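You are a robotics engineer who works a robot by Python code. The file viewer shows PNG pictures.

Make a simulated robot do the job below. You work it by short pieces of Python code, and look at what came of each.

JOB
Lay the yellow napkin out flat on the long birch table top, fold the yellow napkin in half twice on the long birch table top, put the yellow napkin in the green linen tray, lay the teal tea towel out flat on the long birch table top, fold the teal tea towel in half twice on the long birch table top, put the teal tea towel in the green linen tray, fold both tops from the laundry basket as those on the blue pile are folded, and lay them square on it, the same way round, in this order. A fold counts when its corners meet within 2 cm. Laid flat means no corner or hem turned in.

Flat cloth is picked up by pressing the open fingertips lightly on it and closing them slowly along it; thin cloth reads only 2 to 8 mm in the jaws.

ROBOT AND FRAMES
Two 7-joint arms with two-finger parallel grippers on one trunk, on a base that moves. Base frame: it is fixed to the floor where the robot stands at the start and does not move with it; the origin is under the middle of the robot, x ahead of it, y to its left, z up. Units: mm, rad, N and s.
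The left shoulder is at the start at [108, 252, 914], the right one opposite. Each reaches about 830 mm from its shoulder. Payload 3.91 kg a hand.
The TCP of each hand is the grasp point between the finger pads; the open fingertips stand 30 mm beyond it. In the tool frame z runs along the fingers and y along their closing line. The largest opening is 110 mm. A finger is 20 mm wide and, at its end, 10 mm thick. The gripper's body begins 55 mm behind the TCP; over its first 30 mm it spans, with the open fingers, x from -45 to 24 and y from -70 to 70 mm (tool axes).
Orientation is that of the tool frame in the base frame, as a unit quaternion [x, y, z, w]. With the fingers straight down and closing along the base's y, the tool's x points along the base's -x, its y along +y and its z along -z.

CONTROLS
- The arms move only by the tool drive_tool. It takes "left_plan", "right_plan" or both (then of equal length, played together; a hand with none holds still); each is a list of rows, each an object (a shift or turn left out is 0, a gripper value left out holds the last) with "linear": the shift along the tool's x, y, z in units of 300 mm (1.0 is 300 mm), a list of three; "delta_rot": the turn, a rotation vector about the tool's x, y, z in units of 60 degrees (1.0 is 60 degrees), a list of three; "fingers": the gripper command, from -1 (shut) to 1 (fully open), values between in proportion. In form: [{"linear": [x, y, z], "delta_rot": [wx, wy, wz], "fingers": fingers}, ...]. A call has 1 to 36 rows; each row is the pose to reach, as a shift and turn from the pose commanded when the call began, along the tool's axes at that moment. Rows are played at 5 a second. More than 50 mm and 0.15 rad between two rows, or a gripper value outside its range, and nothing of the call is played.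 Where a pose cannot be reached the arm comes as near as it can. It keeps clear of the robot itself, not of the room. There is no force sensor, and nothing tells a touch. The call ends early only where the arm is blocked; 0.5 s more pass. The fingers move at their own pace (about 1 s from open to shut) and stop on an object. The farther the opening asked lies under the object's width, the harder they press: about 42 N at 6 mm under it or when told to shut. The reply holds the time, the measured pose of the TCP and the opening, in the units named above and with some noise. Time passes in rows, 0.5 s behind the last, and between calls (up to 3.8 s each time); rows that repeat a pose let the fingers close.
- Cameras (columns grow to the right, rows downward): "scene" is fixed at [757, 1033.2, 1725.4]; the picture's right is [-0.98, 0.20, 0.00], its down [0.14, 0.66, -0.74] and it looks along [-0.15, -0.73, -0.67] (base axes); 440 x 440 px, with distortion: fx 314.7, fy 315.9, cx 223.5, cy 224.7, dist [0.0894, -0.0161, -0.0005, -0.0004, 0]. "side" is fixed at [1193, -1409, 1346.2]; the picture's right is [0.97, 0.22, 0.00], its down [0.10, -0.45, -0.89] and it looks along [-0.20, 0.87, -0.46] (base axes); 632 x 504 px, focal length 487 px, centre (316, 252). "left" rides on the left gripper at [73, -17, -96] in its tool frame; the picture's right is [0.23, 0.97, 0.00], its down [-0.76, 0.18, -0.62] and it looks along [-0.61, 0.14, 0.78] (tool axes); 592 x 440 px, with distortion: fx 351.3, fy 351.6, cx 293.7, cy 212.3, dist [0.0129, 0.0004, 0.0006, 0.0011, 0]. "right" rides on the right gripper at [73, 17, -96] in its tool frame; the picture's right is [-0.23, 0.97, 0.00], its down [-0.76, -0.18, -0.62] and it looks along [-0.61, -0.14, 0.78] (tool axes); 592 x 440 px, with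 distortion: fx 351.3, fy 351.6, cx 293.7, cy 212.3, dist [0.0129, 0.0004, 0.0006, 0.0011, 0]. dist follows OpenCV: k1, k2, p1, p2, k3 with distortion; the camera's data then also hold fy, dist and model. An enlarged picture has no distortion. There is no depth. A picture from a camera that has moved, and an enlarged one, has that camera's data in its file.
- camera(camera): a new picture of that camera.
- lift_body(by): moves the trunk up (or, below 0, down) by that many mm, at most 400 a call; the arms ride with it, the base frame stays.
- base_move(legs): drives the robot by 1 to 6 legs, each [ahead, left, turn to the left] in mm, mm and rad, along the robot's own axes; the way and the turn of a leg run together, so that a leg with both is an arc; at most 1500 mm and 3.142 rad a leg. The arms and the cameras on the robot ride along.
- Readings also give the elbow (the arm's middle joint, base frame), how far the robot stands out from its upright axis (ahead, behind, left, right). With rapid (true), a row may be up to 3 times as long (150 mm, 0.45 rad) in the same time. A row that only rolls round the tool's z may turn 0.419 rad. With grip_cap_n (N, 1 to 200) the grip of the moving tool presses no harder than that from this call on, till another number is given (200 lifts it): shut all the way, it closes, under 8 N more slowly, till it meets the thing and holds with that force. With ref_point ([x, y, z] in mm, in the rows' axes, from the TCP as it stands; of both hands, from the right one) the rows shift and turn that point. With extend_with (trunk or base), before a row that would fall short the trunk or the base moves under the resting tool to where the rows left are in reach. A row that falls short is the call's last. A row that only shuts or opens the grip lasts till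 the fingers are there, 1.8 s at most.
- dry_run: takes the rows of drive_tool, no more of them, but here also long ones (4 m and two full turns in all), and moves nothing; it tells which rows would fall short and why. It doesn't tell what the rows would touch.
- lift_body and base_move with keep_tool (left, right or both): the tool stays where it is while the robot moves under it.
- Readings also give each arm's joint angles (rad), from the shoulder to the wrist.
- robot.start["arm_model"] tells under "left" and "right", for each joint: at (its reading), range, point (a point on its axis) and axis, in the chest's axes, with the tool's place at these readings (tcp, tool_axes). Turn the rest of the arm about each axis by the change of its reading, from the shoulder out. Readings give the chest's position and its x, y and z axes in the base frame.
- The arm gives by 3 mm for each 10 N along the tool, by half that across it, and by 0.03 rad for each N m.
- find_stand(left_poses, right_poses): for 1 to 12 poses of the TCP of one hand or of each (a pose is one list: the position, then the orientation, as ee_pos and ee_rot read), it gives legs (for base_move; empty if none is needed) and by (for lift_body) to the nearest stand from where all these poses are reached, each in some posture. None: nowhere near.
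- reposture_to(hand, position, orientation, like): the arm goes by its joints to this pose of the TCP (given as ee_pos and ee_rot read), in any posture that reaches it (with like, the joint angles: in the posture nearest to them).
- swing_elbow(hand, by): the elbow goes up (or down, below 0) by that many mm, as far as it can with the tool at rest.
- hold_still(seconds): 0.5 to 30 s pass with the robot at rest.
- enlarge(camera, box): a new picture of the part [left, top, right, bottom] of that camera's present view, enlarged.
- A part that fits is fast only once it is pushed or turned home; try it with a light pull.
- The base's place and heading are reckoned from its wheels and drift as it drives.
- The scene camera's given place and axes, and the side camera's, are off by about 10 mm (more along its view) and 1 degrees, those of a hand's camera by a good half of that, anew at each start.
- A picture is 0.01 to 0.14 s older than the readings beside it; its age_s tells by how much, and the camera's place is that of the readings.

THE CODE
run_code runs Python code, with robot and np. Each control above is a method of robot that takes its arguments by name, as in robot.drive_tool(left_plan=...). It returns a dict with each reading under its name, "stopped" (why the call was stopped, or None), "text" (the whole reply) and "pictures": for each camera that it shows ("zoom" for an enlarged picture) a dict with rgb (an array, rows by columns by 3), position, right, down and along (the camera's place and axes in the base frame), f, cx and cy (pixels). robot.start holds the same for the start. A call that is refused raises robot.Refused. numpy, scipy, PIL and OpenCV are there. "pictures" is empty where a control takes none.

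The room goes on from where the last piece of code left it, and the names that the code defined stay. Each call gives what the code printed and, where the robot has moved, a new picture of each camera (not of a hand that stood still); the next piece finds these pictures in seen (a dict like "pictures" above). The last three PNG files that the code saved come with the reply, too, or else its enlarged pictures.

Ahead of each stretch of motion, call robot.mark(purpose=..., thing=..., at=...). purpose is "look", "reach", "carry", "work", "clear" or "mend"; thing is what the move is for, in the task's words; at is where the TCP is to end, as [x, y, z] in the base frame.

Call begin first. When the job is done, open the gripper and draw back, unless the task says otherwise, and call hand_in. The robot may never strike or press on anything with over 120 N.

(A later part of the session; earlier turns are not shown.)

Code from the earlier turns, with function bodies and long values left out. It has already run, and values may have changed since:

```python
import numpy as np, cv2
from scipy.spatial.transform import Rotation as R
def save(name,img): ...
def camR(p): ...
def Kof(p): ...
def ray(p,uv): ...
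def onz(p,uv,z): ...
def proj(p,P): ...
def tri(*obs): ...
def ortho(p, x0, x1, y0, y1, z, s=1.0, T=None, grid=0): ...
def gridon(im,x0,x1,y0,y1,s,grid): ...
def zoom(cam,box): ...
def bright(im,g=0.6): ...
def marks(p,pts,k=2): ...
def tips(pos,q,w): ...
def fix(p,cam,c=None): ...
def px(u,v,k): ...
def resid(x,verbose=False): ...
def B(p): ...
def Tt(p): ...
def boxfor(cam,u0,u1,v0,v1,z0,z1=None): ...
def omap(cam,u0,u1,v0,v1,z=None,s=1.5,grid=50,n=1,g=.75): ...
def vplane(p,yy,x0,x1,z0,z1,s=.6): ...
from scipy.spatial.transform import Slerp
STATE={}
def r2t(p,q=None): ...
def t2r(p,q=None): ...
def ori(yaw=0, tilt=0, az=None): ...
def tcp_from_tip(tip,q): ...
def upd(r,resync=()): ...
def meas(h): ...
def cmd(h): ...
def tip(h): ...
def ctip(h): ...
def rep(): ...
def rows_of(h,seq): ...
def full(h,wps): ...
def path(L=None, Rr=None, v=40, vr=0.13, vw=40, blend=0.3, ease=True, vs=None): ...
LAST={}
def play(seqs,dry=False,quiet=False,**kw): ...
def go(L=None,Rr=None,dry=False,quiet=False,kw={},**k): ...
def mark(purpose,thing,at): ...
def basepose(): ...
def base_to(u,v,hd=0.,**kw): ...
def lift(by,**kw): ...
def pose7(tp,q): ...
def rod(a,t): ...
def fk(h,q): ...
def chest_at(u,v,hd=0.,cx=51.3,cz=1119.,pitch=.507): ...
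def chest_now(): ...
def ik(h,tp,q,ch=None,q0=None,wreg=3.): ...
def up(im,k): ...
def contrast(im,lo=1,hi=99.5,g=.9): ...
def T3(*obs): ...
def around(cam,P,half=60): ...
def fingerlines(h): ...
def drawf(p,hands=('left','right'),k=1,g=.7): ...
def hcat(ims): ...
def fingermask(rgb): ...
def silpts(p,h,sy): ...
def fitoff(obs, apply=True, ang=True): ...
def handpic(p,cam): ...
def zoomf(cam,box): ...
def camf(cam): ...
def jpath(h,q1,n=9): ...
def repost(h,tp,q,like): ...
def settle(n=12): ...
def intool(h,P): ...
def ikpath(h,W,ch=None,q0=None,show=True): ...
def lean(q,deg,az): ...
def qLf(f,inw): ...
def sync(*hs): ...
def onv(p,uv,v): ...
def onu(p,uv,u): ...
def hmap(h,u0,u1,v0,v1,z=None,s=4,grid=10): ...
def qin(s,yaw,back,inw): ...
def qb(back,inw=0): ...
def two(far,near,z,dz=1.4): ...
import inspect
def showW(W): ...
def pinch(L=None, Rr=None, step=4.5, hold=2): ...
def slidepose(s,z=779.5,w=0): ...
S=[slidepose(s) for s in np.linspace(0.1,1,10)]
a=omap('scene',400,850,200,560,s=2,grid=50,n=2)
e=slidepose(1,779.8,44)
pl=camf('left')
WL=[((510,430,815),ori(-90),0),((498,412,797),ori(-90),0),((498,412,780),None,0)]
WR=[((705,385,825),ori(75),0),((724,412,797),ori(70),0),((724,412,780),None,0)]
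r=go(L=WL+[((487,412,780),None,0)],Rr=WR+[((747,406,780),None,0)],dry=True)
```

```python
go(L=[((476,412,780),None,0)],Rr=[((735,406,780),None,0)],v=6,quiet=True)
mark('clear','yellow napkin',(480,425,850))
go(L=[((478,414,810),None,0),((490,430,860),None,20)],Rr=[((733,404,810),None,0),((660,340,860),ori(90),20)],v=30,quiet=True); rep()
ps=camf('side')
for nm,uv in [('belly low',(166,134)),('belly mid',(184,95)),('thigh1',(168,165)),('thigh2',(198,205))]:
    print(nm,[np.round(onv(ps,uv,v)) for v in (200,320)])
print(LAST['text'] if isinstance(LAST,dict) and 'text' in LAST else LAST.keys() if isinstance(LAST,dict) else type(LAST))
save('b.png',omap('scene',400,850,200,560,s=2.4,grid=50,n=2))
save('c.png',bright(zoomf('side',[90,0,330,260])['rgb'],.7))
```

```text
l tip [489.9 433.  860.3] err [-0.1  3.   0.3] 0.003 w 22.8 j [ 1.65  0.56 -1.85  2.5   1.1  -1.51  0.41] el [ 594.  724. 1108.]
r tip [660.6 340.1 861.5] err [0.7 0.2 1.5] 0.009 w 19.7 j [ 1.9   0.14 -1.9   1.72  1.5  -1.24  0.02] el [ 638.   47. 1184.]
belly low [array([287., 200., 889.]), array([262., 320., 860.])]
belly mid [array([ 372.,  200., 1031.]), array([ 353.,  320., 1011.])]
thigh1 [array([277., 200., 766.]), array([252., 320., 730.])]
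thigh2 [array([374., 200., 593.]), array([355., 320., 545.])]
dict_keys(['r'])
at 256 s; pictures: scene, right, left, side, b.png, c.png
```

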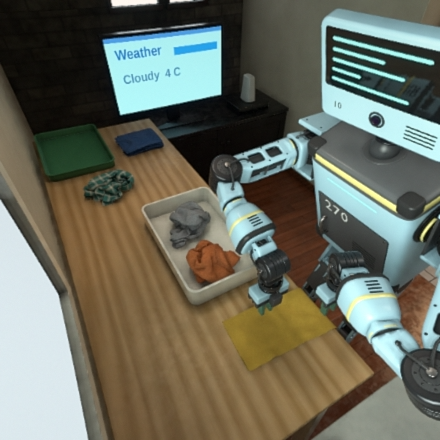

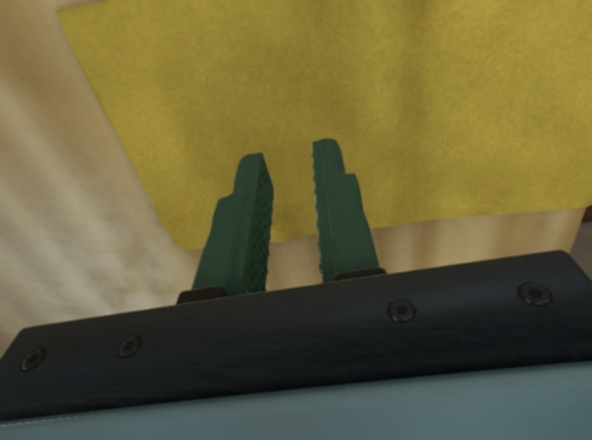

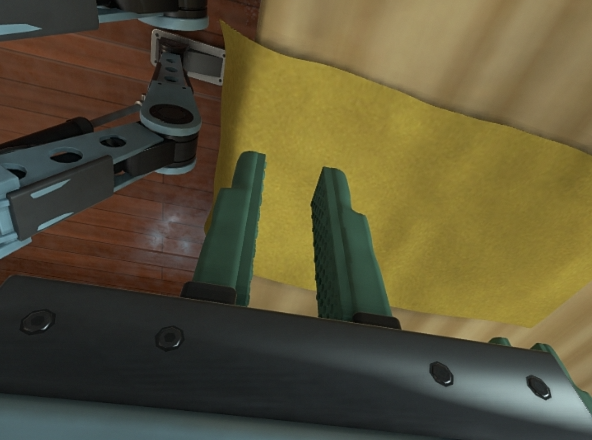

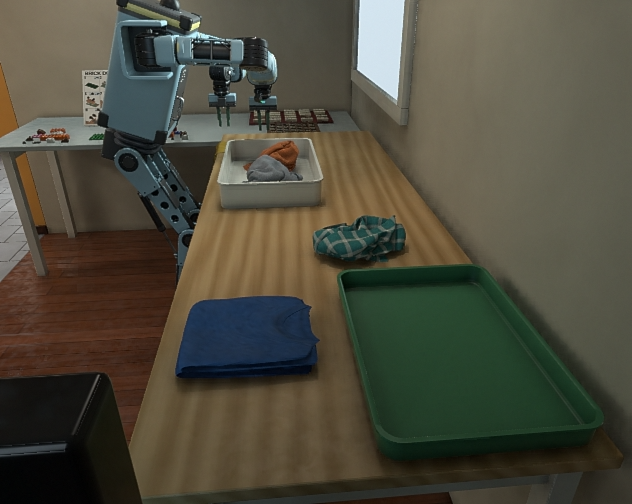

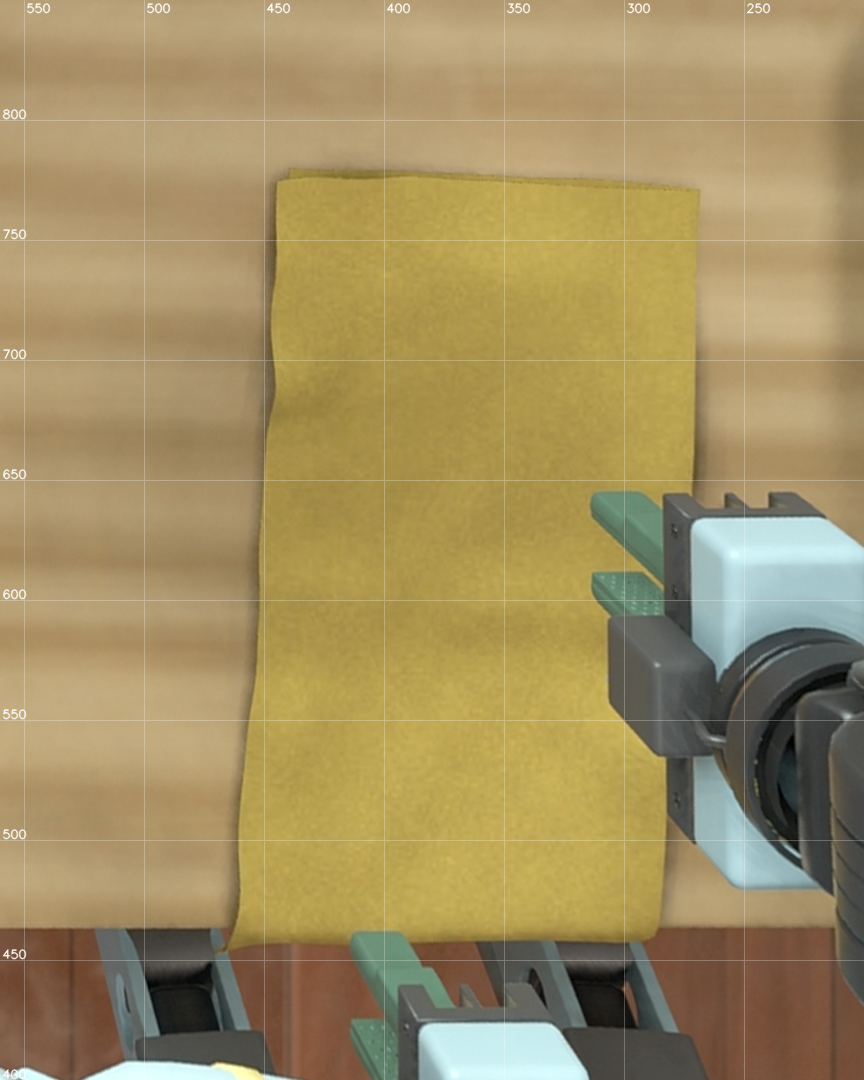

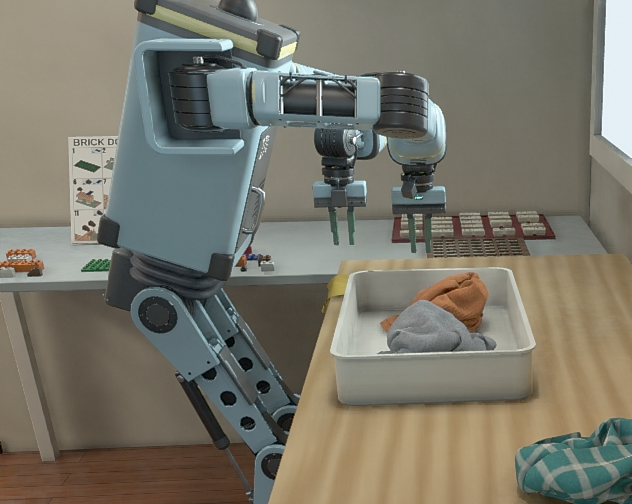

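```python
ps=around('side',(450,365,765),22)
k=1
im=bright(ps['rgb'],.7).copy()
def drawpts(p,im,pts,col=(255,0,0),r=2,k=1):
    for P in pts:
        uv=proj(p,B(np.array(P,float)))
        uv=np.array(uv).ravel()
        cv2.circle(im,(int(round(uv[0]*k)),int(round(uv[1]*k))),r,col,-1)
    return im
try:
    im=drawpts(ps,im,[(u,287,z) for u in range(423,474,10) for z in range(740,801,10)])
except Exception as e: print(e)
save('a.png',im)
save('b.png',bright(zoomf('left',[150,0,310,300])['rgb'],.7))
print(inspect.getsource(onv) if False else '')
```

```text
at 256 s; pictures: a.png, b.png
```

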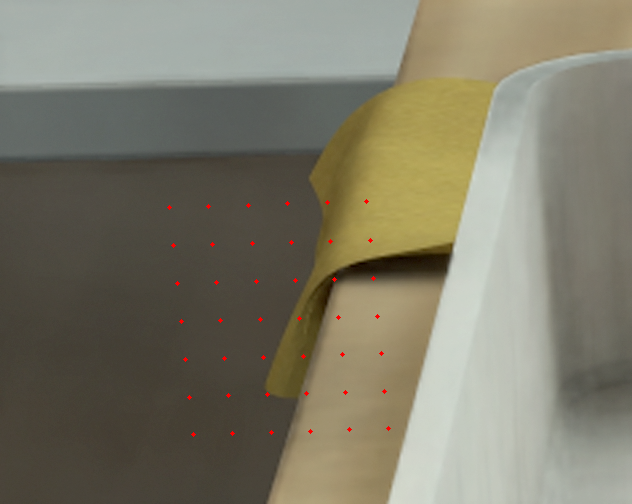

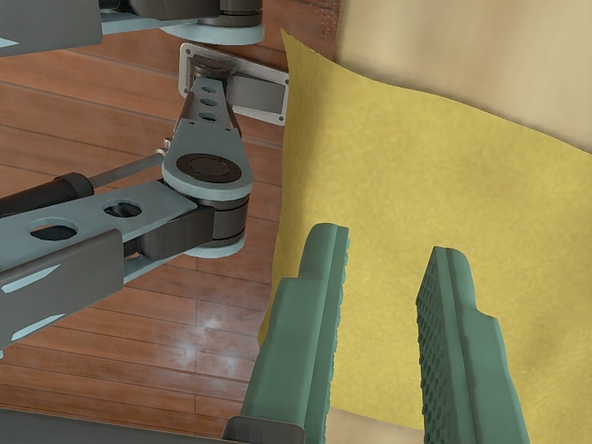

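```python
print(basepose(), chest_now())
def qe(h,tilt,az=0):
    # closing line in the vertical plane of azimuth az; tilt>0: fingers point away from the robot; camera outward
    return lean(ori((-90 if h=='left' else 90)+az),tilt,az)
ch=chest_at(140,350,0,cx=36,cz=1204,pitch=0.349)
print(ch)
for h,v in (('left',434),('right',312)):
    q0=np.array(STATE[h+'_joint angles']) if (h+'_joint angles') in STATE else None
    ikpath(h,[((400,v,850),qe(h,30)),((410,v,775),qe(h,90)),((460,v,775),qe(h,90)),((455,v,900),qe(h,40)),((455,v,975),qe(h,15)),((540,v,880),qe(h,-10)),((622,v-5,792),qe(h,-25))],ch=ch)
```

```text
(array([263.00316379, 319.41137734]), np.float64(-0.0007069819137520694)) (array([ 286.49884581,  319.35728263, 1205.        ]), array([[ 9.40825409e-01, -3.20147891e-03,  3.38876527e-01],
       [ 3.00851519e-03,  9.99994875e-01,  1.09472017e-03],
       [-3.38878295e-01, -1.04253684e-05,  9.40830219e-01]]))
(array([ 176.,  350., 1204.]), array([[ 0.93971514,  0.        ,  0.34195826],
       [ 0.        ,  1.        ,  0.        ],
       [-0.34195826,  0.        ,  0.93971514]]))
l [400. 434. 850.] [ 1.51  0.23 -2.04  2.46  0.53 -1.96  0.71] 18.2 [ 492.  651. 1052.]
l [410. 434. 775.] [ 0.72  0.37 -2.06  1.76 -1.27 -1.96  0.32] 65.0 [298. 698. 894.]
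l [460. 434. 775.] [ 0.8   0.39 -2.    1.75 -1.19 -1.87  0.36] 0.0 [321. 702. 904.]
l [455. 434. 900.] [ 0.35  0.13 -1.03  2.46 -0.6  -1.96 -0.85] 23.0 [212. 620. 864.]
l [455. 434. 975.] [ 0.17 -0.35 -0.76  2.46 -0.83 -1.96 -1.46] 76.6 [161. 468. 893.]
l [540. 434. 880.] [ 0.42 -0.35 -0.3   2.04 -0.37 -1.96 -1.45] 94.7 [246. 479. 891.]
l [622. 429. 792.] [ 1.27 -0.35  0.17  0.53 -0.26 -1.96 -1.34] 91.7 [ 463.  492. 1031.]
r [400. 312. 850.] [ 1.68  0.04 -2.11  2.42  0.68 -1.83  0.91] 0.0 [ 515.  111. 1104.]
r [410. 312. 775.] [ 0.7   0.24 -2.03  1.68 -1.24 -1.96  0.29] 90.1 [297.  44. 884.]
r [460. 312. 775.] [ 0.78  0.26 -1.98  1.67 -1.16 -1.88  0.32] 0.0 [321.  39. 893.]
r [455. 312. 900.] [ 0.37  0.06 -1.09  2.44 -0.62 -1.96 -0.84] 0.1 [214. 104. 864.]
r [455. 312. 975.] [ 0.15 -0.35 -0.85  2.46 -0.79 -1.96 -1.37] 70.6 [155. 234. 894.]
r [540. 312. 880.] [ 0.47 -0.35 -0.39  1.95 -0.28 -1.96 -1.29] 92.5 [260. 223. 894.]
r [622. 307. 792.] [ 1.27  0.01 -0.95  0.95  1.   -1.91 -0.8 ] 88.6 [ 470.  120. 1009.]
at 256 s; pictures: none, as the robot has not moved
```

```python
def qe(h,tilt,inw=0,az=0):
    s=1 if h=='left' else -1
    q=lean(ori(-90*s),inw,-90*s)
    q=lean(q,tilt,0)
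    return R.from_euler('z',az,degrees=True)*q
print(np.round(qe('left',90,20).as_matrix(),2), np.round(qe('right',0,20).as_matrix(),2))
def fine(W,n=5):
    out=[W[0]]
    for a,b in zip(W[:-1],W[1:]):
        sl=Slerp([0,1],R.concatenate([a[1],b[1]]))
        for t in np.linspace(0,1,n+1)[1:]:
            out.append((np.array(a[0],float)*(1-t)+np.array(b[0],float)*t,sl(t)))
    return out
def jnow(h):
    r=LAST['r']; 
    for k in r:
        if k.startswith(h) and 'joint' in k: return np.array(r[k],float)
def sim(h,W,ch,q0=None,n=5,show=True):
    q=jnow(h) if q0 is None else q0; res=[]
    for i,(t,o) in enumerate(fine(W,n)):
        q,e,el=ik(h,np.array(t,float),o,ch=ch,q0=q); res.append((t,q,e,el))
        if show and i%n==0: print(h[0],np.round(t),np.round(q,2),round(float(e),1),np.round(el))
    return max(r[2] for r in res),res
print([k for k in LAST['r'].keys()])
```

```text
[[ 0.34  0.    0.94]
 [ 0.94  0.   -0.34]
 [-0.    1.    0.  ]] [[-0.   -1.    0.  ]
 [-0.94  0.    0.34]
 [-0.34  0.   -0.94]]
['stopped', 'text', 't', 'left_ee_pos', 'left_ee_rot', 'left_grip_width', 'left_joint angles', 'left_elbow', 'right_ee_pos', 'right_ee_rot', 'right_grip_width', 'right_joint angles', 'right_elbow', "left joints allow a turn about the tool's z of", "right joints allow a turn about the tool's z of", 'trunk travel left (down, up)', 'robot x, y, heading', 'stands out', 'chest position', 'chest axes', 'pictures']
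at 256 s; pictures: none, as the robot has not moved
```

```python
for bu in (140,90,40):
  for inw in (15,30):
    ch=chest_at(bu,350,0,cx=24,cz=1204,pitch=0.345)
    out=[]
    for h,v in (('left',434),('right',312)):
        t0=np.array(tip(h))+[bu-263,30,0]
        W=[(t0,ori(-90 if h=='left' else 90)),((430,v,830),qe(h,45,inw)),((432,v,772),qe(h,85,inw)),((460,v,775),qe(h,85,inw)),((455,v,880),qe(h,45,inw)),((455,v,970),qe(h,15,inw)),((540,v,880),qe(h,-10,inw)),((622,v-5,792),qe(h,-22,inw))]
        m,res=sim(h,W,ch,show=False)
        out.append((h[0],[round(float(r[2])) for r in res[::5]], round(min(r[1][5] for r in res),2), round(max(r[1][3] for r in res),2)))
    print(bu,inw,out)
```

```text
140 15 [('l', [9, 8, 0, 0, 34, 19, 0, 0], np.float64(-1.85), np.float64(2.46)), ('r', [0, 0, 0, 0, 10, 1, 0, 0], np.float64(-1.96), np.float64(2.46))]
140 30 [('l', [9, 5, 0, 0, 33, 28, 0, 0], np.float64(-1.52), np.float64(2.46)), ('r', [0, 0, 0, 0, 19, 16, 0, 0], np.float64(-1.74), np.float64(2.46))]
90 15 [('l', [9, 0, 0, 0, 6, 0, 0, 0], np.float64(-1.72), np.float64(2.46)), ('r', [0, 0, 0, 0, 0, 0, 0, 0], np.float64(-1.94), np.float64(2.43))]
90 30 [('l', [9, 0, 0, 0, 3, 0, 0, 0], np.float64(-1.52), np.float64(2.46)), ('r', [0, 0, 0, 0, 0, 0, 0, 0], np.float64(-1.62), np.float64(2.46))]
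40 15 [('l', [9, 0, 0, 0, 0, 0, 0, 15], np.float64(-1.61), np.float64(2.46)), ('r', [0, 0, 0, 0, 0, 0, 0, 20], np.float64(-1.8), np.float64(2.31))]
40 30 [('l', [9, 0, 0, 0, 0, 0, 0, 9], np.float64(-1.52), np.float64(2.46)), ('r', [0, 0, 0, 0, 0, 0, 0, 12], np.float64(-1.49), np.float64(2.32))]
at 256 s; pictures: none, as the robot has not moved
```

```python
mark('reach','yellow napkin',(415,434,777))
base_to(85,350,0); rep(); print(basepose())
WL=[((375,445,840),qe('left',35,15),45),((412,440,778),qe('left',88,25),70)]
WR=[((440,335,850),qe('right',35,15),45),((412,306,778),qe('right',88,25),70)]
r=go(L=WL,Rr=WR,dry=True,vr=0.14); print(r['text'][:500])
zs_=[around('scene',tip(h),80) for h in ('left','right')]+[around('side',tip('right'),80)]
save('a.png',hcat([drawf(z) for z in zs_]))
```

```text
base (array([ 81.67187741, 345.98983817]), np.float64(0.008293018086247939)) None
l tip [310.8 462.1 860.7] err [0. 0. 0.] 0.000 w 19.7 j [ 1.65  0.56 -1.84  2.5   1.11 -1.51  0.41] el [ 410.  754. 1111.]
r tip [481.1 370.5 860.4] err [0. 0. 0.] 0.000 w 19.7 j [ 1.9   0.14 -1.9   1.72  1.5  -1.24  0.02] el [ 464.   78. 1182.]
(array([ 81.67187741, 345.98983817]), np.float64(0.008293018086247939))
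dry 13 rows: left hand would fall short: row 2, 3, 4, 5, 6, 7, 8, 9, 10, 11, 12, 13 (row 2: joint 4 at its end (1 is at the shoulder); short by 9.0 mm and 0.14 rad; another posture of the arm reaches the last pose; with extend_with the robot looks for a place from which the rows are in reach)
left hand would fall short: row 2, 3, 4, 5, 6, 7, 8, 9, 10, 11, 12, 13 (row 2: joint 4 at its end (1 is at the shoulder); short by 9.0 mm and 0.14 rad; another posture of the arm reaches the last pose; with extend_with the robot looks for a place from which the rows are in reach)
at 258 s; pictures: scene, right, left, side, a.png
```

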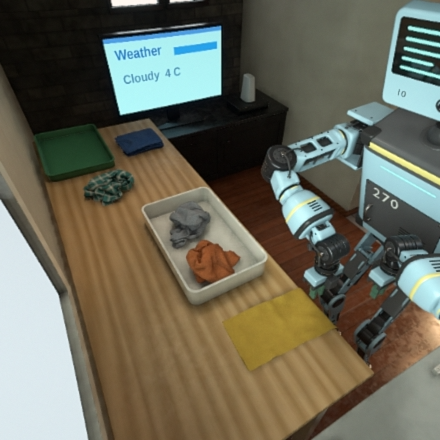

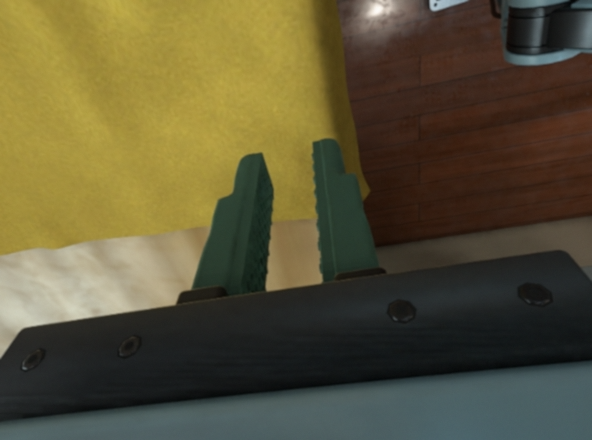

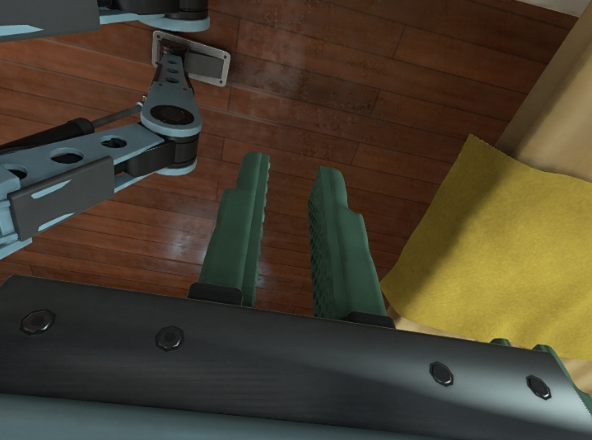

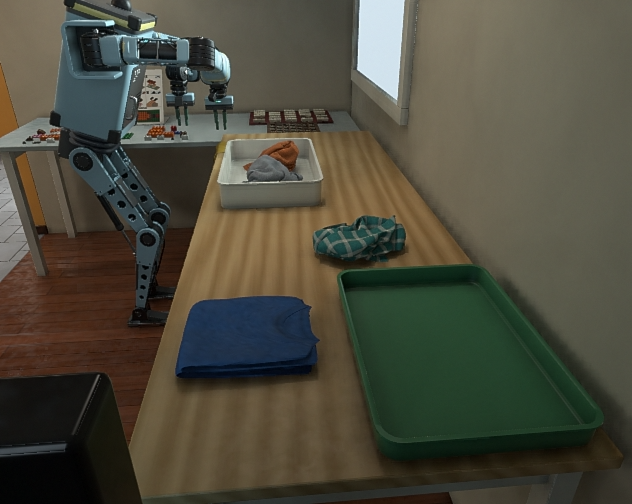

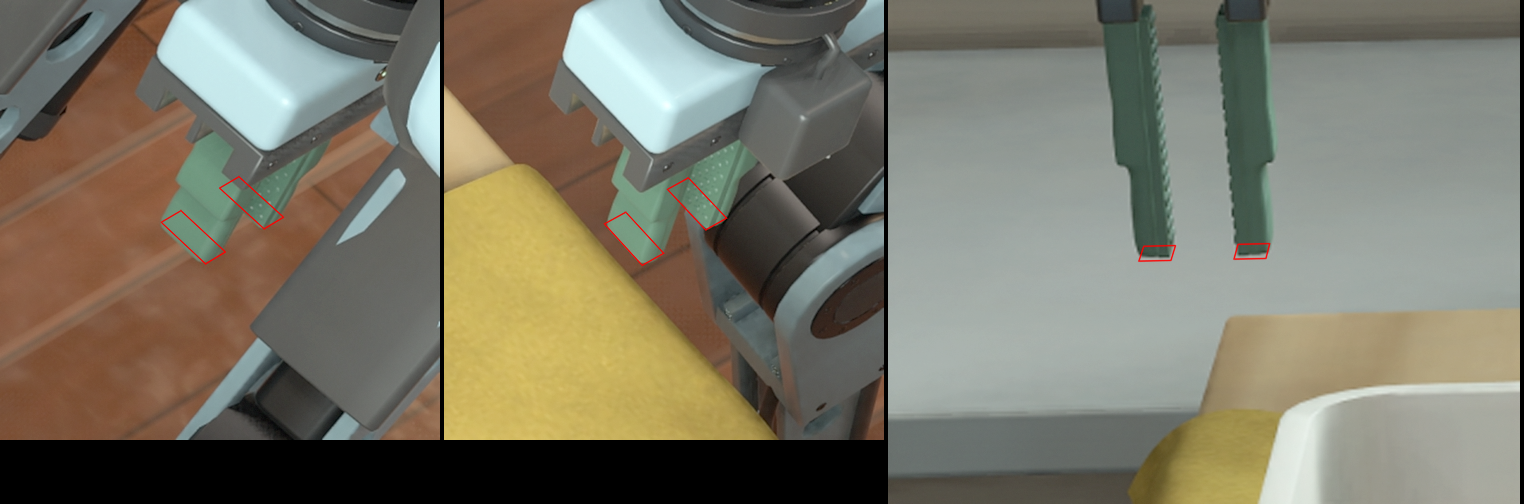

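```python
WL=[((385,445,815),qe('left',15,8),35),((415,440,785),qe('left',50,18),55),((420,438,778),qe('left',88,25),70)]
WR=[((455,345,850),qe('right',20,8),35),((425,315,805),qe('right',55,18),55),((420,308,778),qe('right',88,25),70)]
r=go(L=WL,Rr=WR,dry=True,vr=0.14); print(r['text'][:500])
if 'every row' in r['text']:
    go(L=WL,Rr=WR,vr=0.14,quiet=True); rep()
    save('a.png',hcat([bright(camf('left')['rgb'],.7),bright(camf('right')['rgb'],.7)]))
    save('b.png',drawf(around('side',(450,365,765),35)))
```

```text
dry 14 rows: every row is in reach
every row is in reach
l tip [421.6 439.  777.6] err [ 1.6  1.1 -0.4] 0.003 w 69.8 j [ 1.03  0.61 -2.17  1.87 -1.28 -1.46  0.55] el [291. 772. 964.]
r tip [419.2 308.9 778.7] err [-0.8  0.9  0.6] 0.007 w 69.7 j [ 1.18  0.35 -2.38  1.82 -1.06 -1.7   0.56] el [349.   3. 964.]
at 262 s; pictures: scene, right, left, side, a.png, b.png
```

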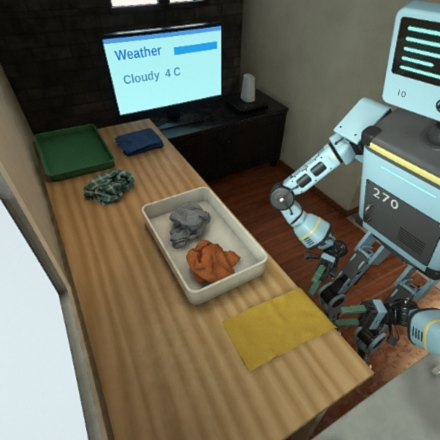

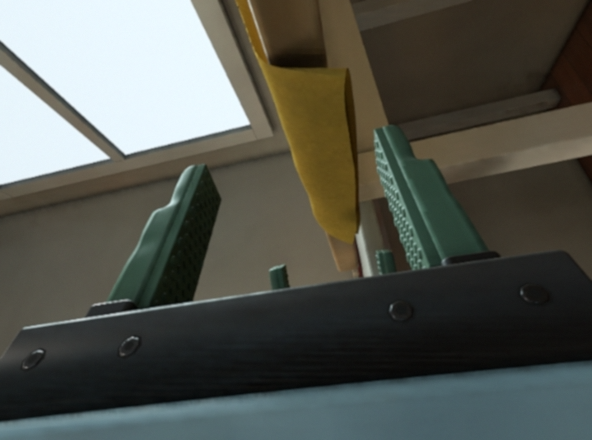

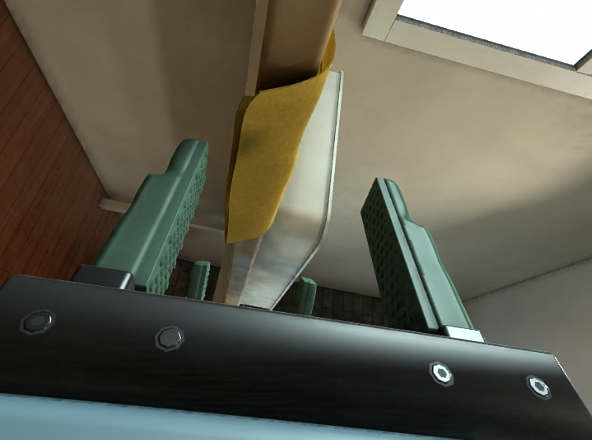

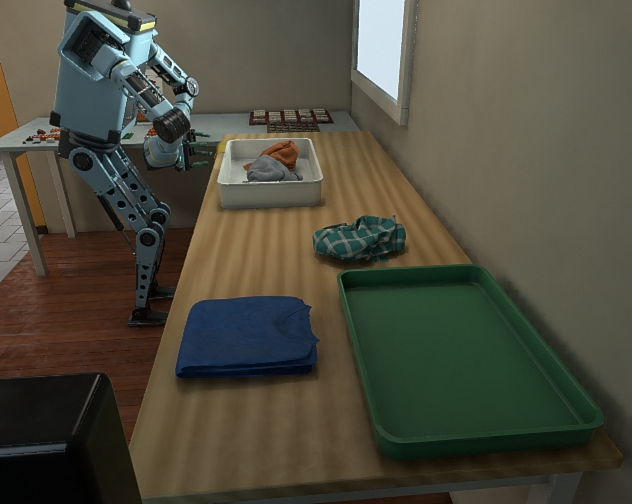

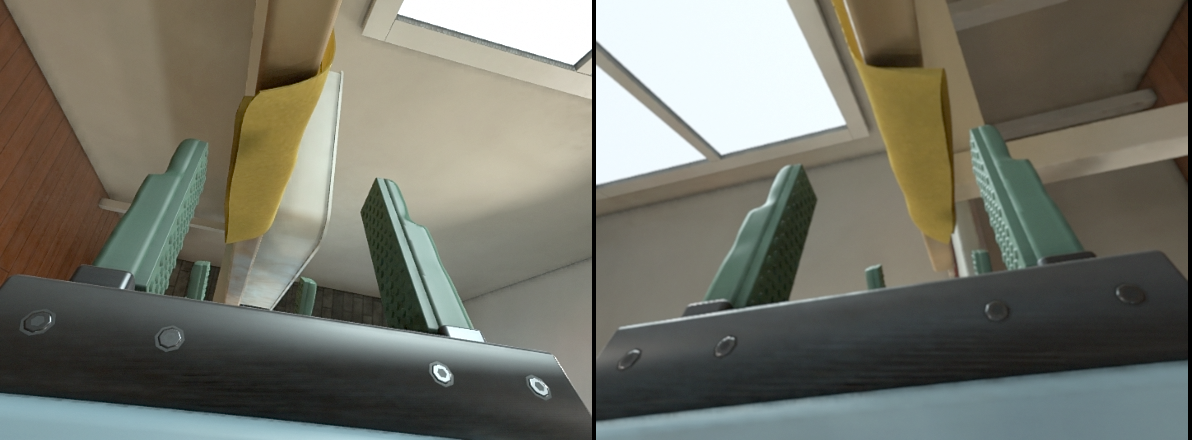

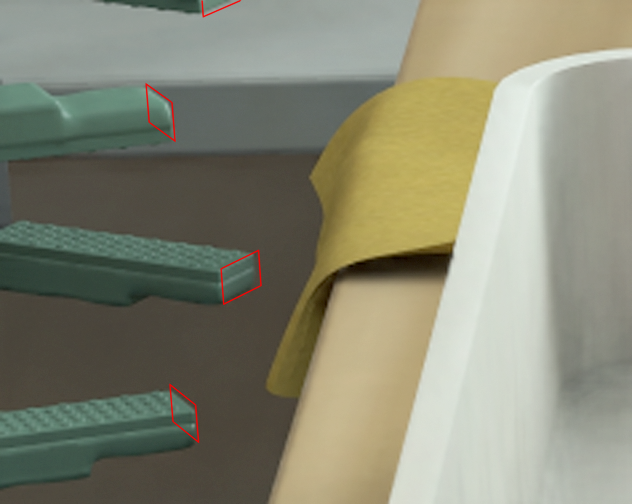

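```python
pl=camf('left'); pr=camf('right')
print('A',T3((pl,(260,91)),(pr,(352,241))))
print('foldend',T3((pl,(227,243)),(pr,(348,69))))
print('B on v',[np.round(onv(pl,(245,97),v),1) for v in (450,455,460)])
print('slab low',onu(pl,(269,10),463),onu(pl,(260,80),463),'top',onu(pl,(339,10),463))
print('slab low r',onu(pr,(318,10),463),onu(pr,(325,60),463),'top',onu(pr,(250,10),463))
print('bottom hem mid',[np.round(onu(pl,(234,128),u),1) for u in (448,452,456)])
print('inner hem r',[np.round(onu(pr,(355,125),u),1) for u in (448,452,456)])
save('a.png',hcat([contrast(zoomf('left',[200,20,350,170])['rgb']),contrast(zoomf('right',[240,30,390,180])['rgb'])]))
```

```text
A (array([443.1, 464.3, 758.4]), array([0.7, 0.7]))
foldend (array([445.6, 287.6, 750.4]), array([2.1, 2.1]))
B on v [array([451.9, 450. , 752.7]), array([447.2, 455. , 753.2]), array([442.4, 460. , 753.7])]
slab low [463.  483.6 756.5] [463.  450.8 757.3] top [463.  490.8 780.6]
slab low r [463.  272.7 755.3] [463.  295.9 755.6] top [463.  265.5 779.8]
bottom hem mid [array([448. , 432.8, 749.7]), array([452. , 427.8, 749.2]), array([456. , 422.8, 748.6])]
inner hem r [array([448. , 325. , 746.9]), array([452. , 329.9, 746.4]), array([456. , 334.9, 745.8])]
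at 262 s; pictures: a.png
```

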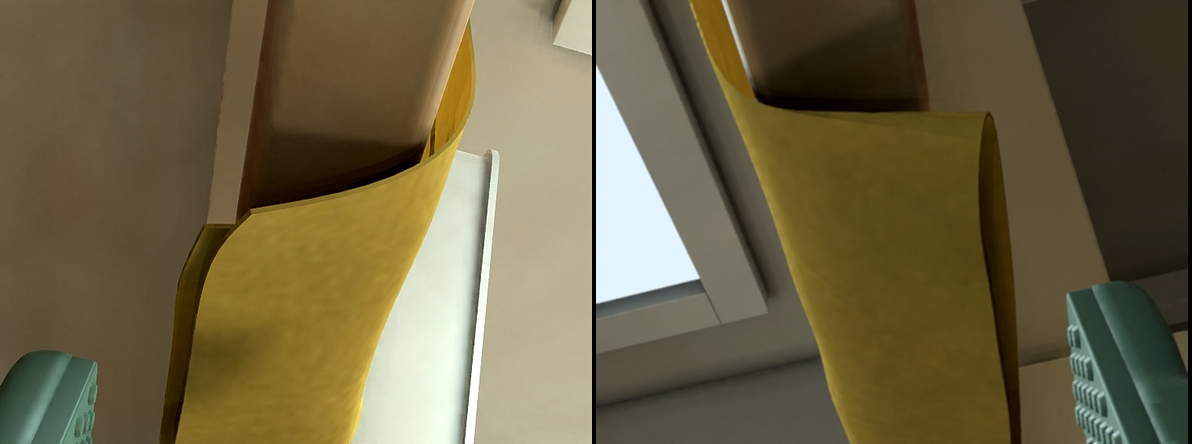

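```python
qLg=qe('left',88,25); qRg=qe('right',88,25)
def both(u,zl,w): return ((u,429,zl+w/2),qLg,w),((u,319,zl+w/2),qRg,w)
S=[both(440,738,60),both(464,738,60),both(464,746,60),both(457.5,752,60),both(452,758,60),both(448,766,60),both(450,772,60)]
mark('reach','yellow napkin',(456,429,781))
go(L=[s[0] for s in S],Rr=[s[1] for s in S],vs=[14,10,5,5,5,5,5],blend=0,quiet=True); rep()
save('a.png',hcat([bright(camf('left')['rgb'],.7),bright(camf('right')['rgb'],.7)]))
save('b.png',around('side',(450,365,775),35)['rgb'])
```

```text
l tip [450.2 430.4 800.2] err [ 0.1  1.4 -1.7] 0.002 w 60.1 j [ 1.1   0.62 -2.13  1.92 -1.21 -1.41  0.51] el [309. 775. 976.]
r tip [449.  319.1 802.5] err [-1.   0.2  0.4] 0.006 w 59.5 j [ 1.14  0.44 -2.19  1.87 -1.09 -1.53  0.47] el [341. -21. 970.]
at 265 s; pictures: scene, right, left, side, a.png, b.png
```

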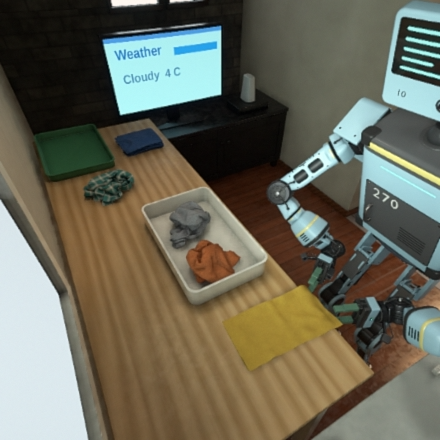

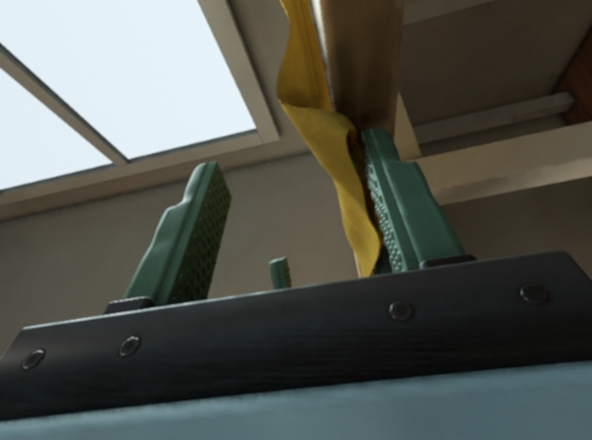

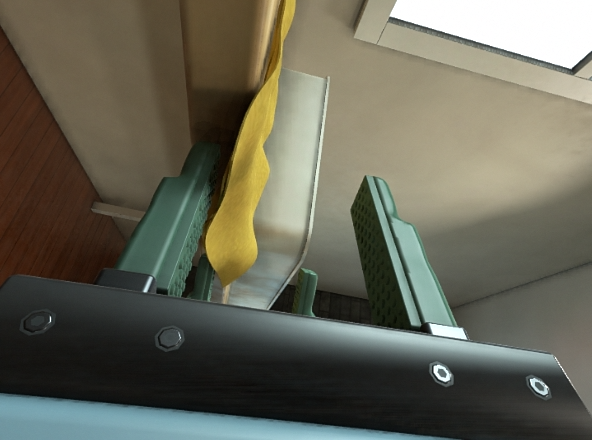

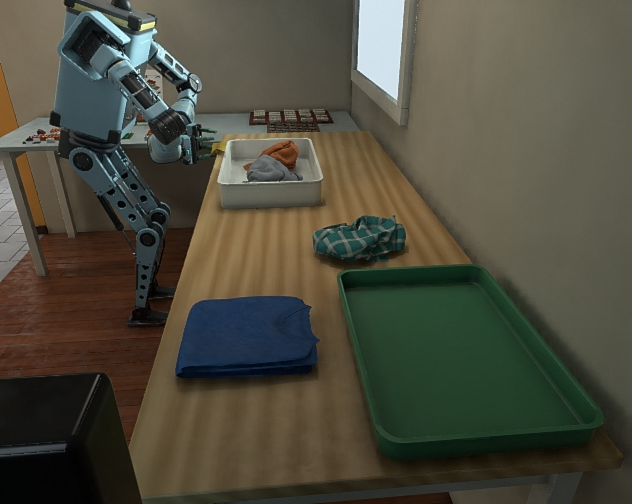

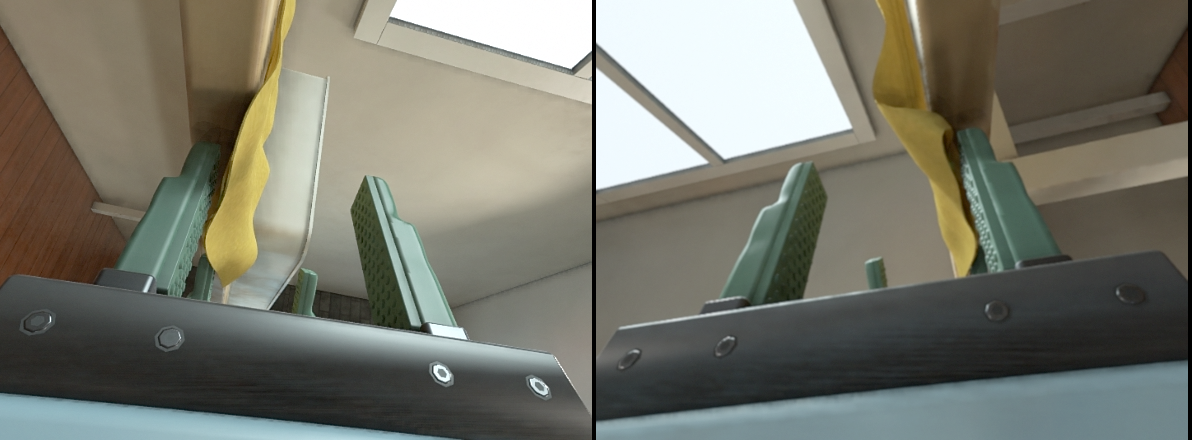

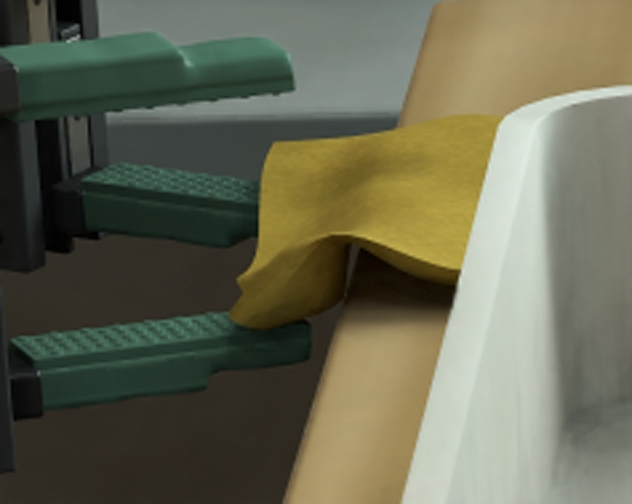

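```python
save('a.png',contrast(zoomf('right',[260,70,420,290])['rgb'],g=.6))
save('b.png',contrast(zoomf('left',[170,70,330,300])['rgb'],g=.6))
save('c.png',omap('scene',400,520,260,490,s=5,grid=20))
```

```text
at 265 s; pictures: a.png, b.png, c.png
```

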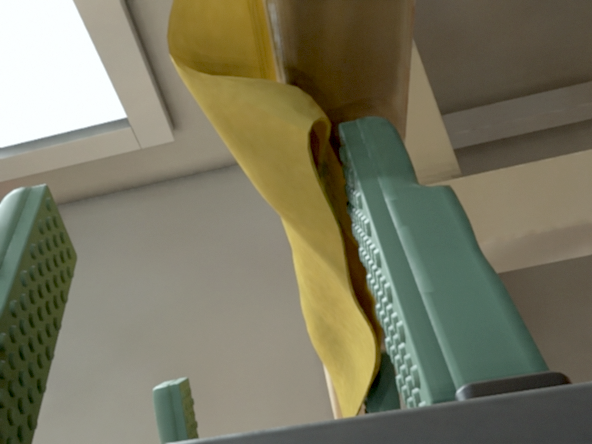

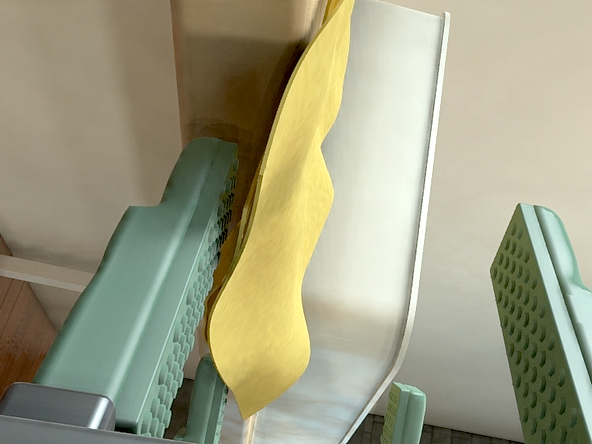

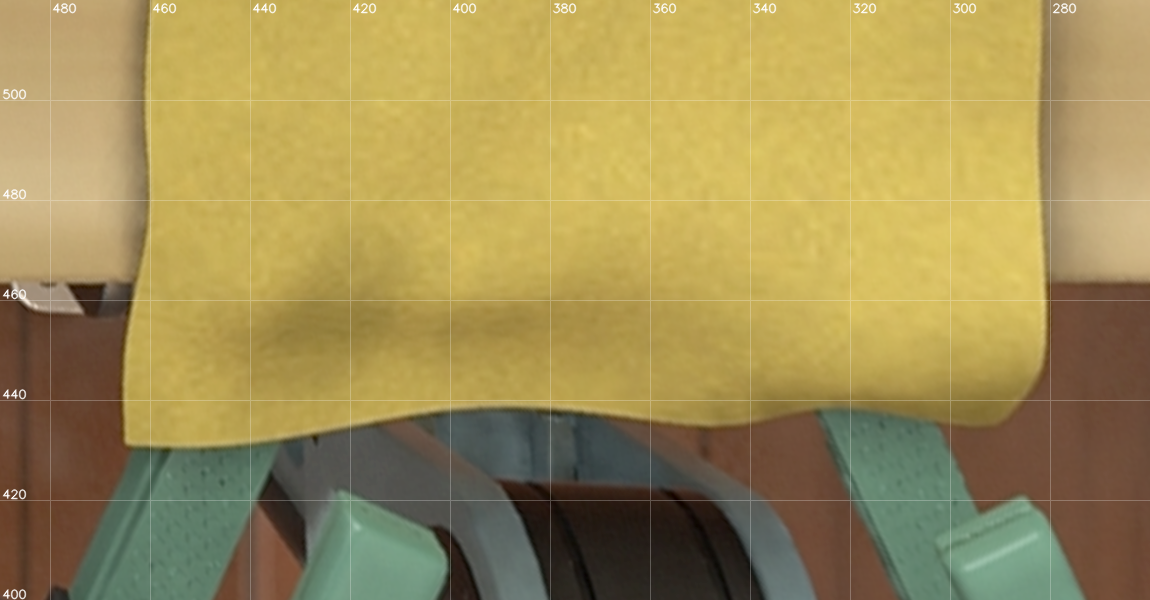

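```python
WL=[((450,429,795),qLg,36),((452,429,783),qLg,6),((452,429,782),qLg,0)]
WR=[((447,319,795),qRg,36),((447,319,783),qRg,6),((447,319,782),qRg,0)]
go(L=WL,Rr=WR,vw=9,blend=0,ease=False,quiet=True); rep()
save('a.png',hcat([bright(camf('left')['rgb'],.7),bright(camf('right')['rgb'],.7)]))
save('b.png',omap('scene',400,800,230,500,s=2.6,grid=20,n=2))
```

```text
l tip [452.1 430.6 782.2] err [0.1 1.7 0.2] 0.003 w 2.3 j [ 1.07  0.6  -2.13  1.84 -1.23 -1.4   0.56] el [302. 767. 971.]
r tip [447.  320.7 783. ] err [-0.   1.8  0.8] 0.008 w 2.4 j [ 1.09  0.43 -2.17  1.79 -1.12 -1.51  0.51] el [327. -22. 955.]
at 267 s; pictures: scene, right, left, side, a.png, b.png
```

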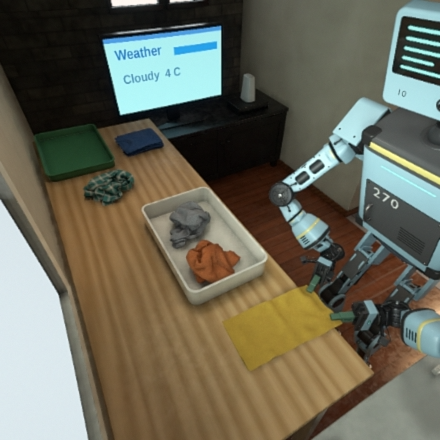

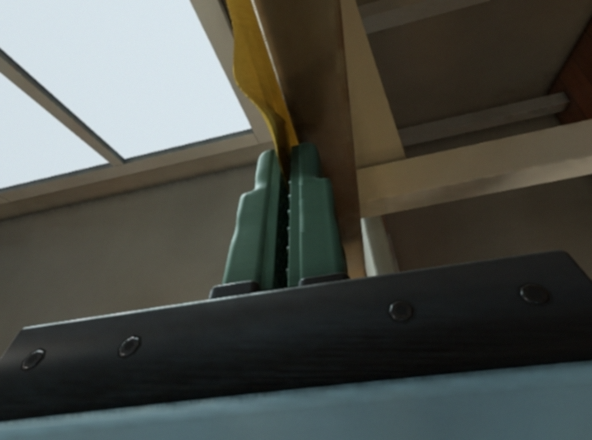

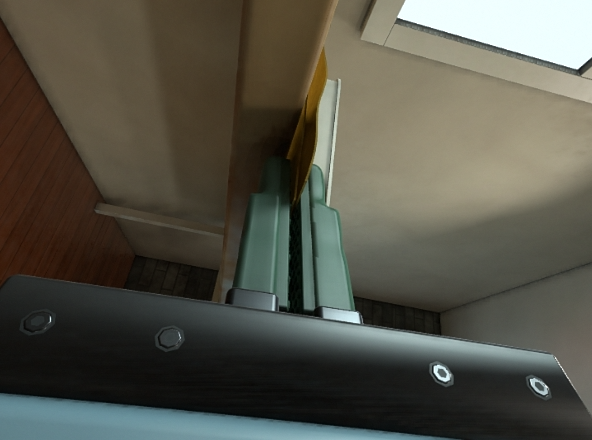

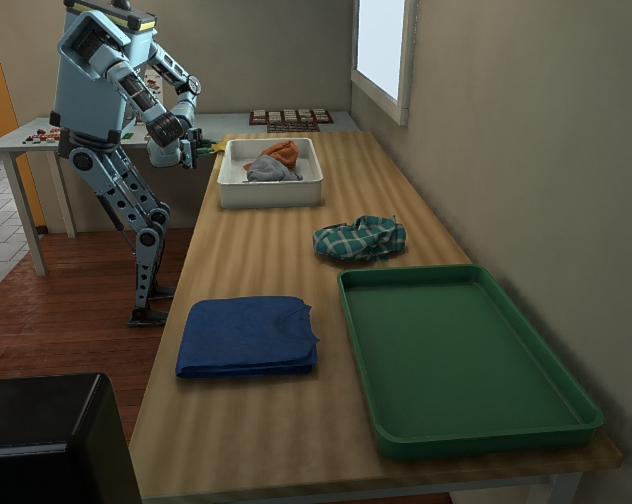

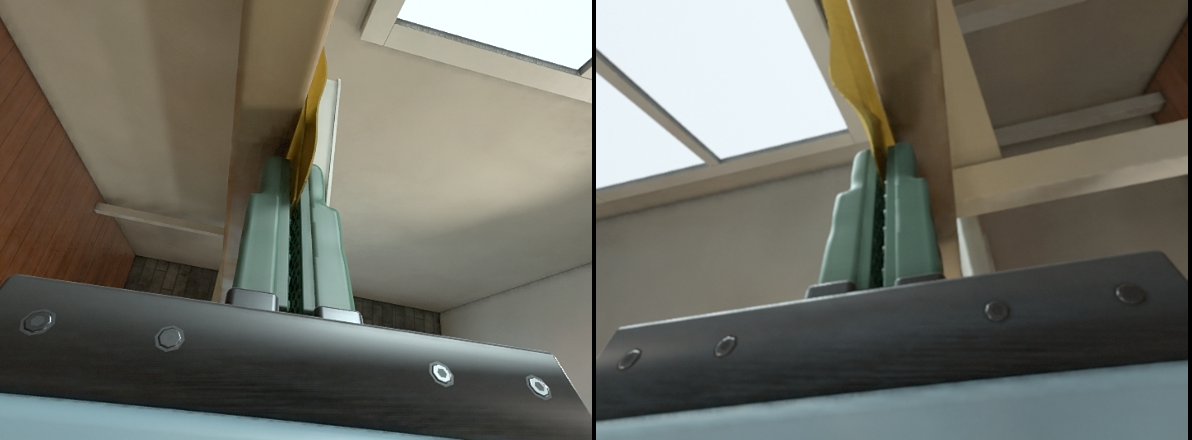

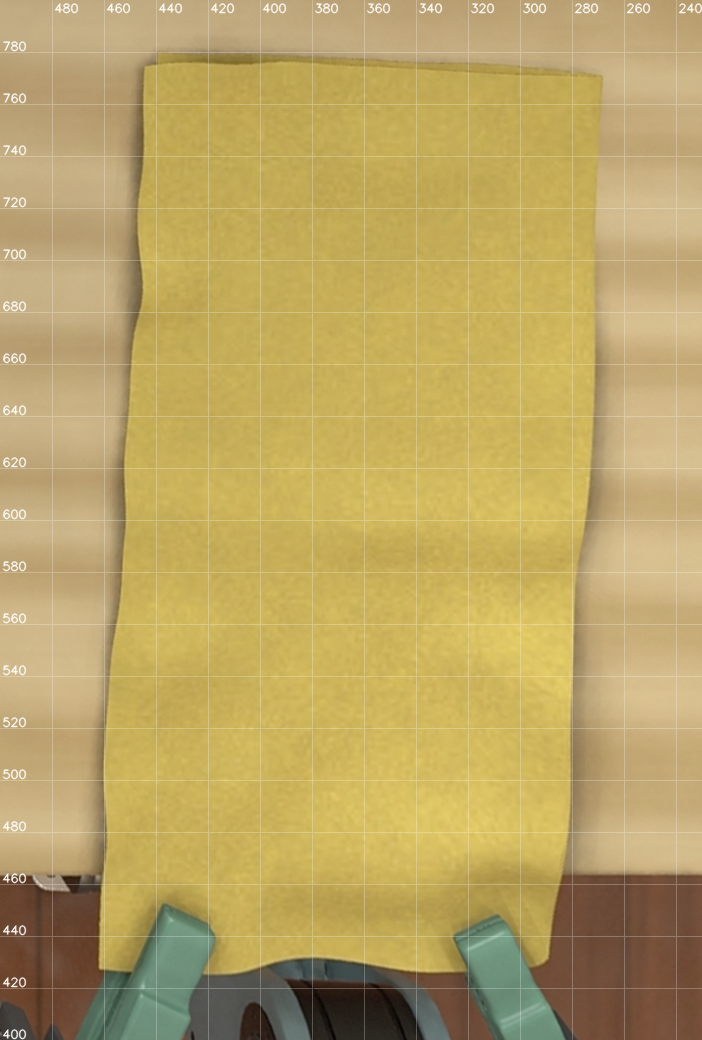

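```python
def hp(u,z,tilt,vc=374,az=0,hs=55,dl=22,dr=17,inw=25,w=0):
    # hem centre (u,vc,z); returns left,right waypoints
    Rz=R.from_euler('z',az,degrees=True); d=np.array([np.sin(np.radians(tilt)),0,-np.cos(np.radians(tilt))]); c=np.array([u,vc,z],float)
    return (c+Rz.apply(d*dl+[0,hs,0]),qe('left',tilt,inw,az),w),(c+Rz.apply(d*dr+[0,-hs,0]),qe('right',tilt,inw,az),w)
def go2(S,**k): return go(L=[s[0] for s in S],Rr=[s[1] for s in S],**k)
S=[hp(433,830,68),hp(440,905,42),hp(448,985,20)]
S2=[hp(470,945,8),hp(540,890,-10),hp(620,835,-25),hp(640,812,-30)]
r=go2(S+S2,dry=True,v=25); print(r['text'][:400])
if 'every row' in r['text']:
    mark('work','yellow napkin',S[-1][0][0])
    go2(S,v=22,quiet=True); rep()
    save('b.png',omap('scene',400,800,230,500,s=2.6,grid=20,n=2))
    save('a.png',bright(around('side',(520,365,880),70)['rgb'],.7))
```

```text
dry 22 rows: left hand would fall short: row 22 (row 22: the arm is stretched; short by 7.0 mm and 0.017 rad; the last pose is in reach with the trunk moved by -100.0 mm; with extend_with the robot looks for a place from which the rows are in reach)
right hand would fall short: row 22 (row 22: the arm is stretched; short by 11.0 mm and 0.017 rad; the last pose is in reach with the trunk moved by -150.0 mm; with extend_with the robot looks for a place from which the rows are in reach)
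left hand would fall short: row 22 (row 22: the arm is stretched; short by 7.0 mm and 0.017 rad; the last pose is in reach with the trunk moved by -100.0 mm; with extend_with the robot looks for a place from which the rows are in reach)
right hand would fall short: row 22 (row 22: the arm is stretched; short by 11.0 mm and 0.017 rad; the last pose is in reach with the trunk moved by -150.0 mm; wit
at 267 s; pictures: scene, side
```

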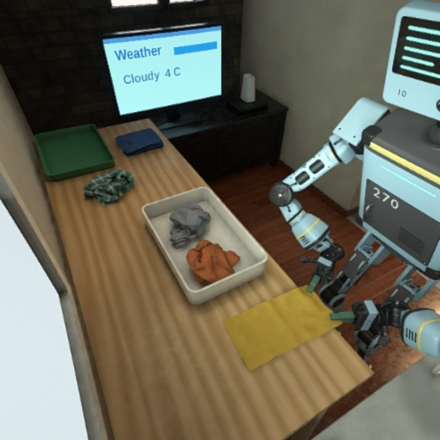

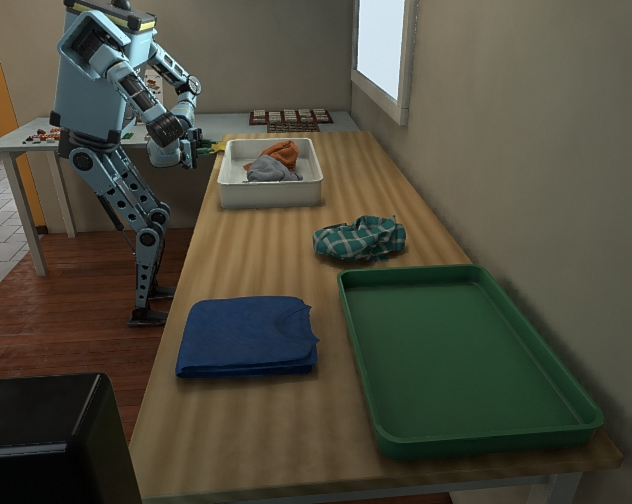

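```python
mark('work','yellow napkin',S[-1][0][0])
go2(S,v=22,quiet=True); rep()
save('b.png',omap('scene',400,800,230,500,s=2.6,grid=20,n=2))
save('a.png',bright(around('side',(520,365,880),70)['rgb'],.7))
```

```text
l tip [456.2 431.9 964.3] err [ 0.6  2.9 -0.1] 0.005 w 2.3 j [ 1.91  0.83 -1.76  2.44  1.03 -1.04  0.09] el [ 370.  828. 1192.]
r tip [452.6 318.4 969.9] err [-1.2 -0.6  0.9] 0.001 w 2.4 j [ 1.75  0.66 -1.57  2.39  1.   -1.22  0.16] el [ 409.  -85. 1154.]
at 270 s; pictures: scene, right, left, side, b.png, a.png
```

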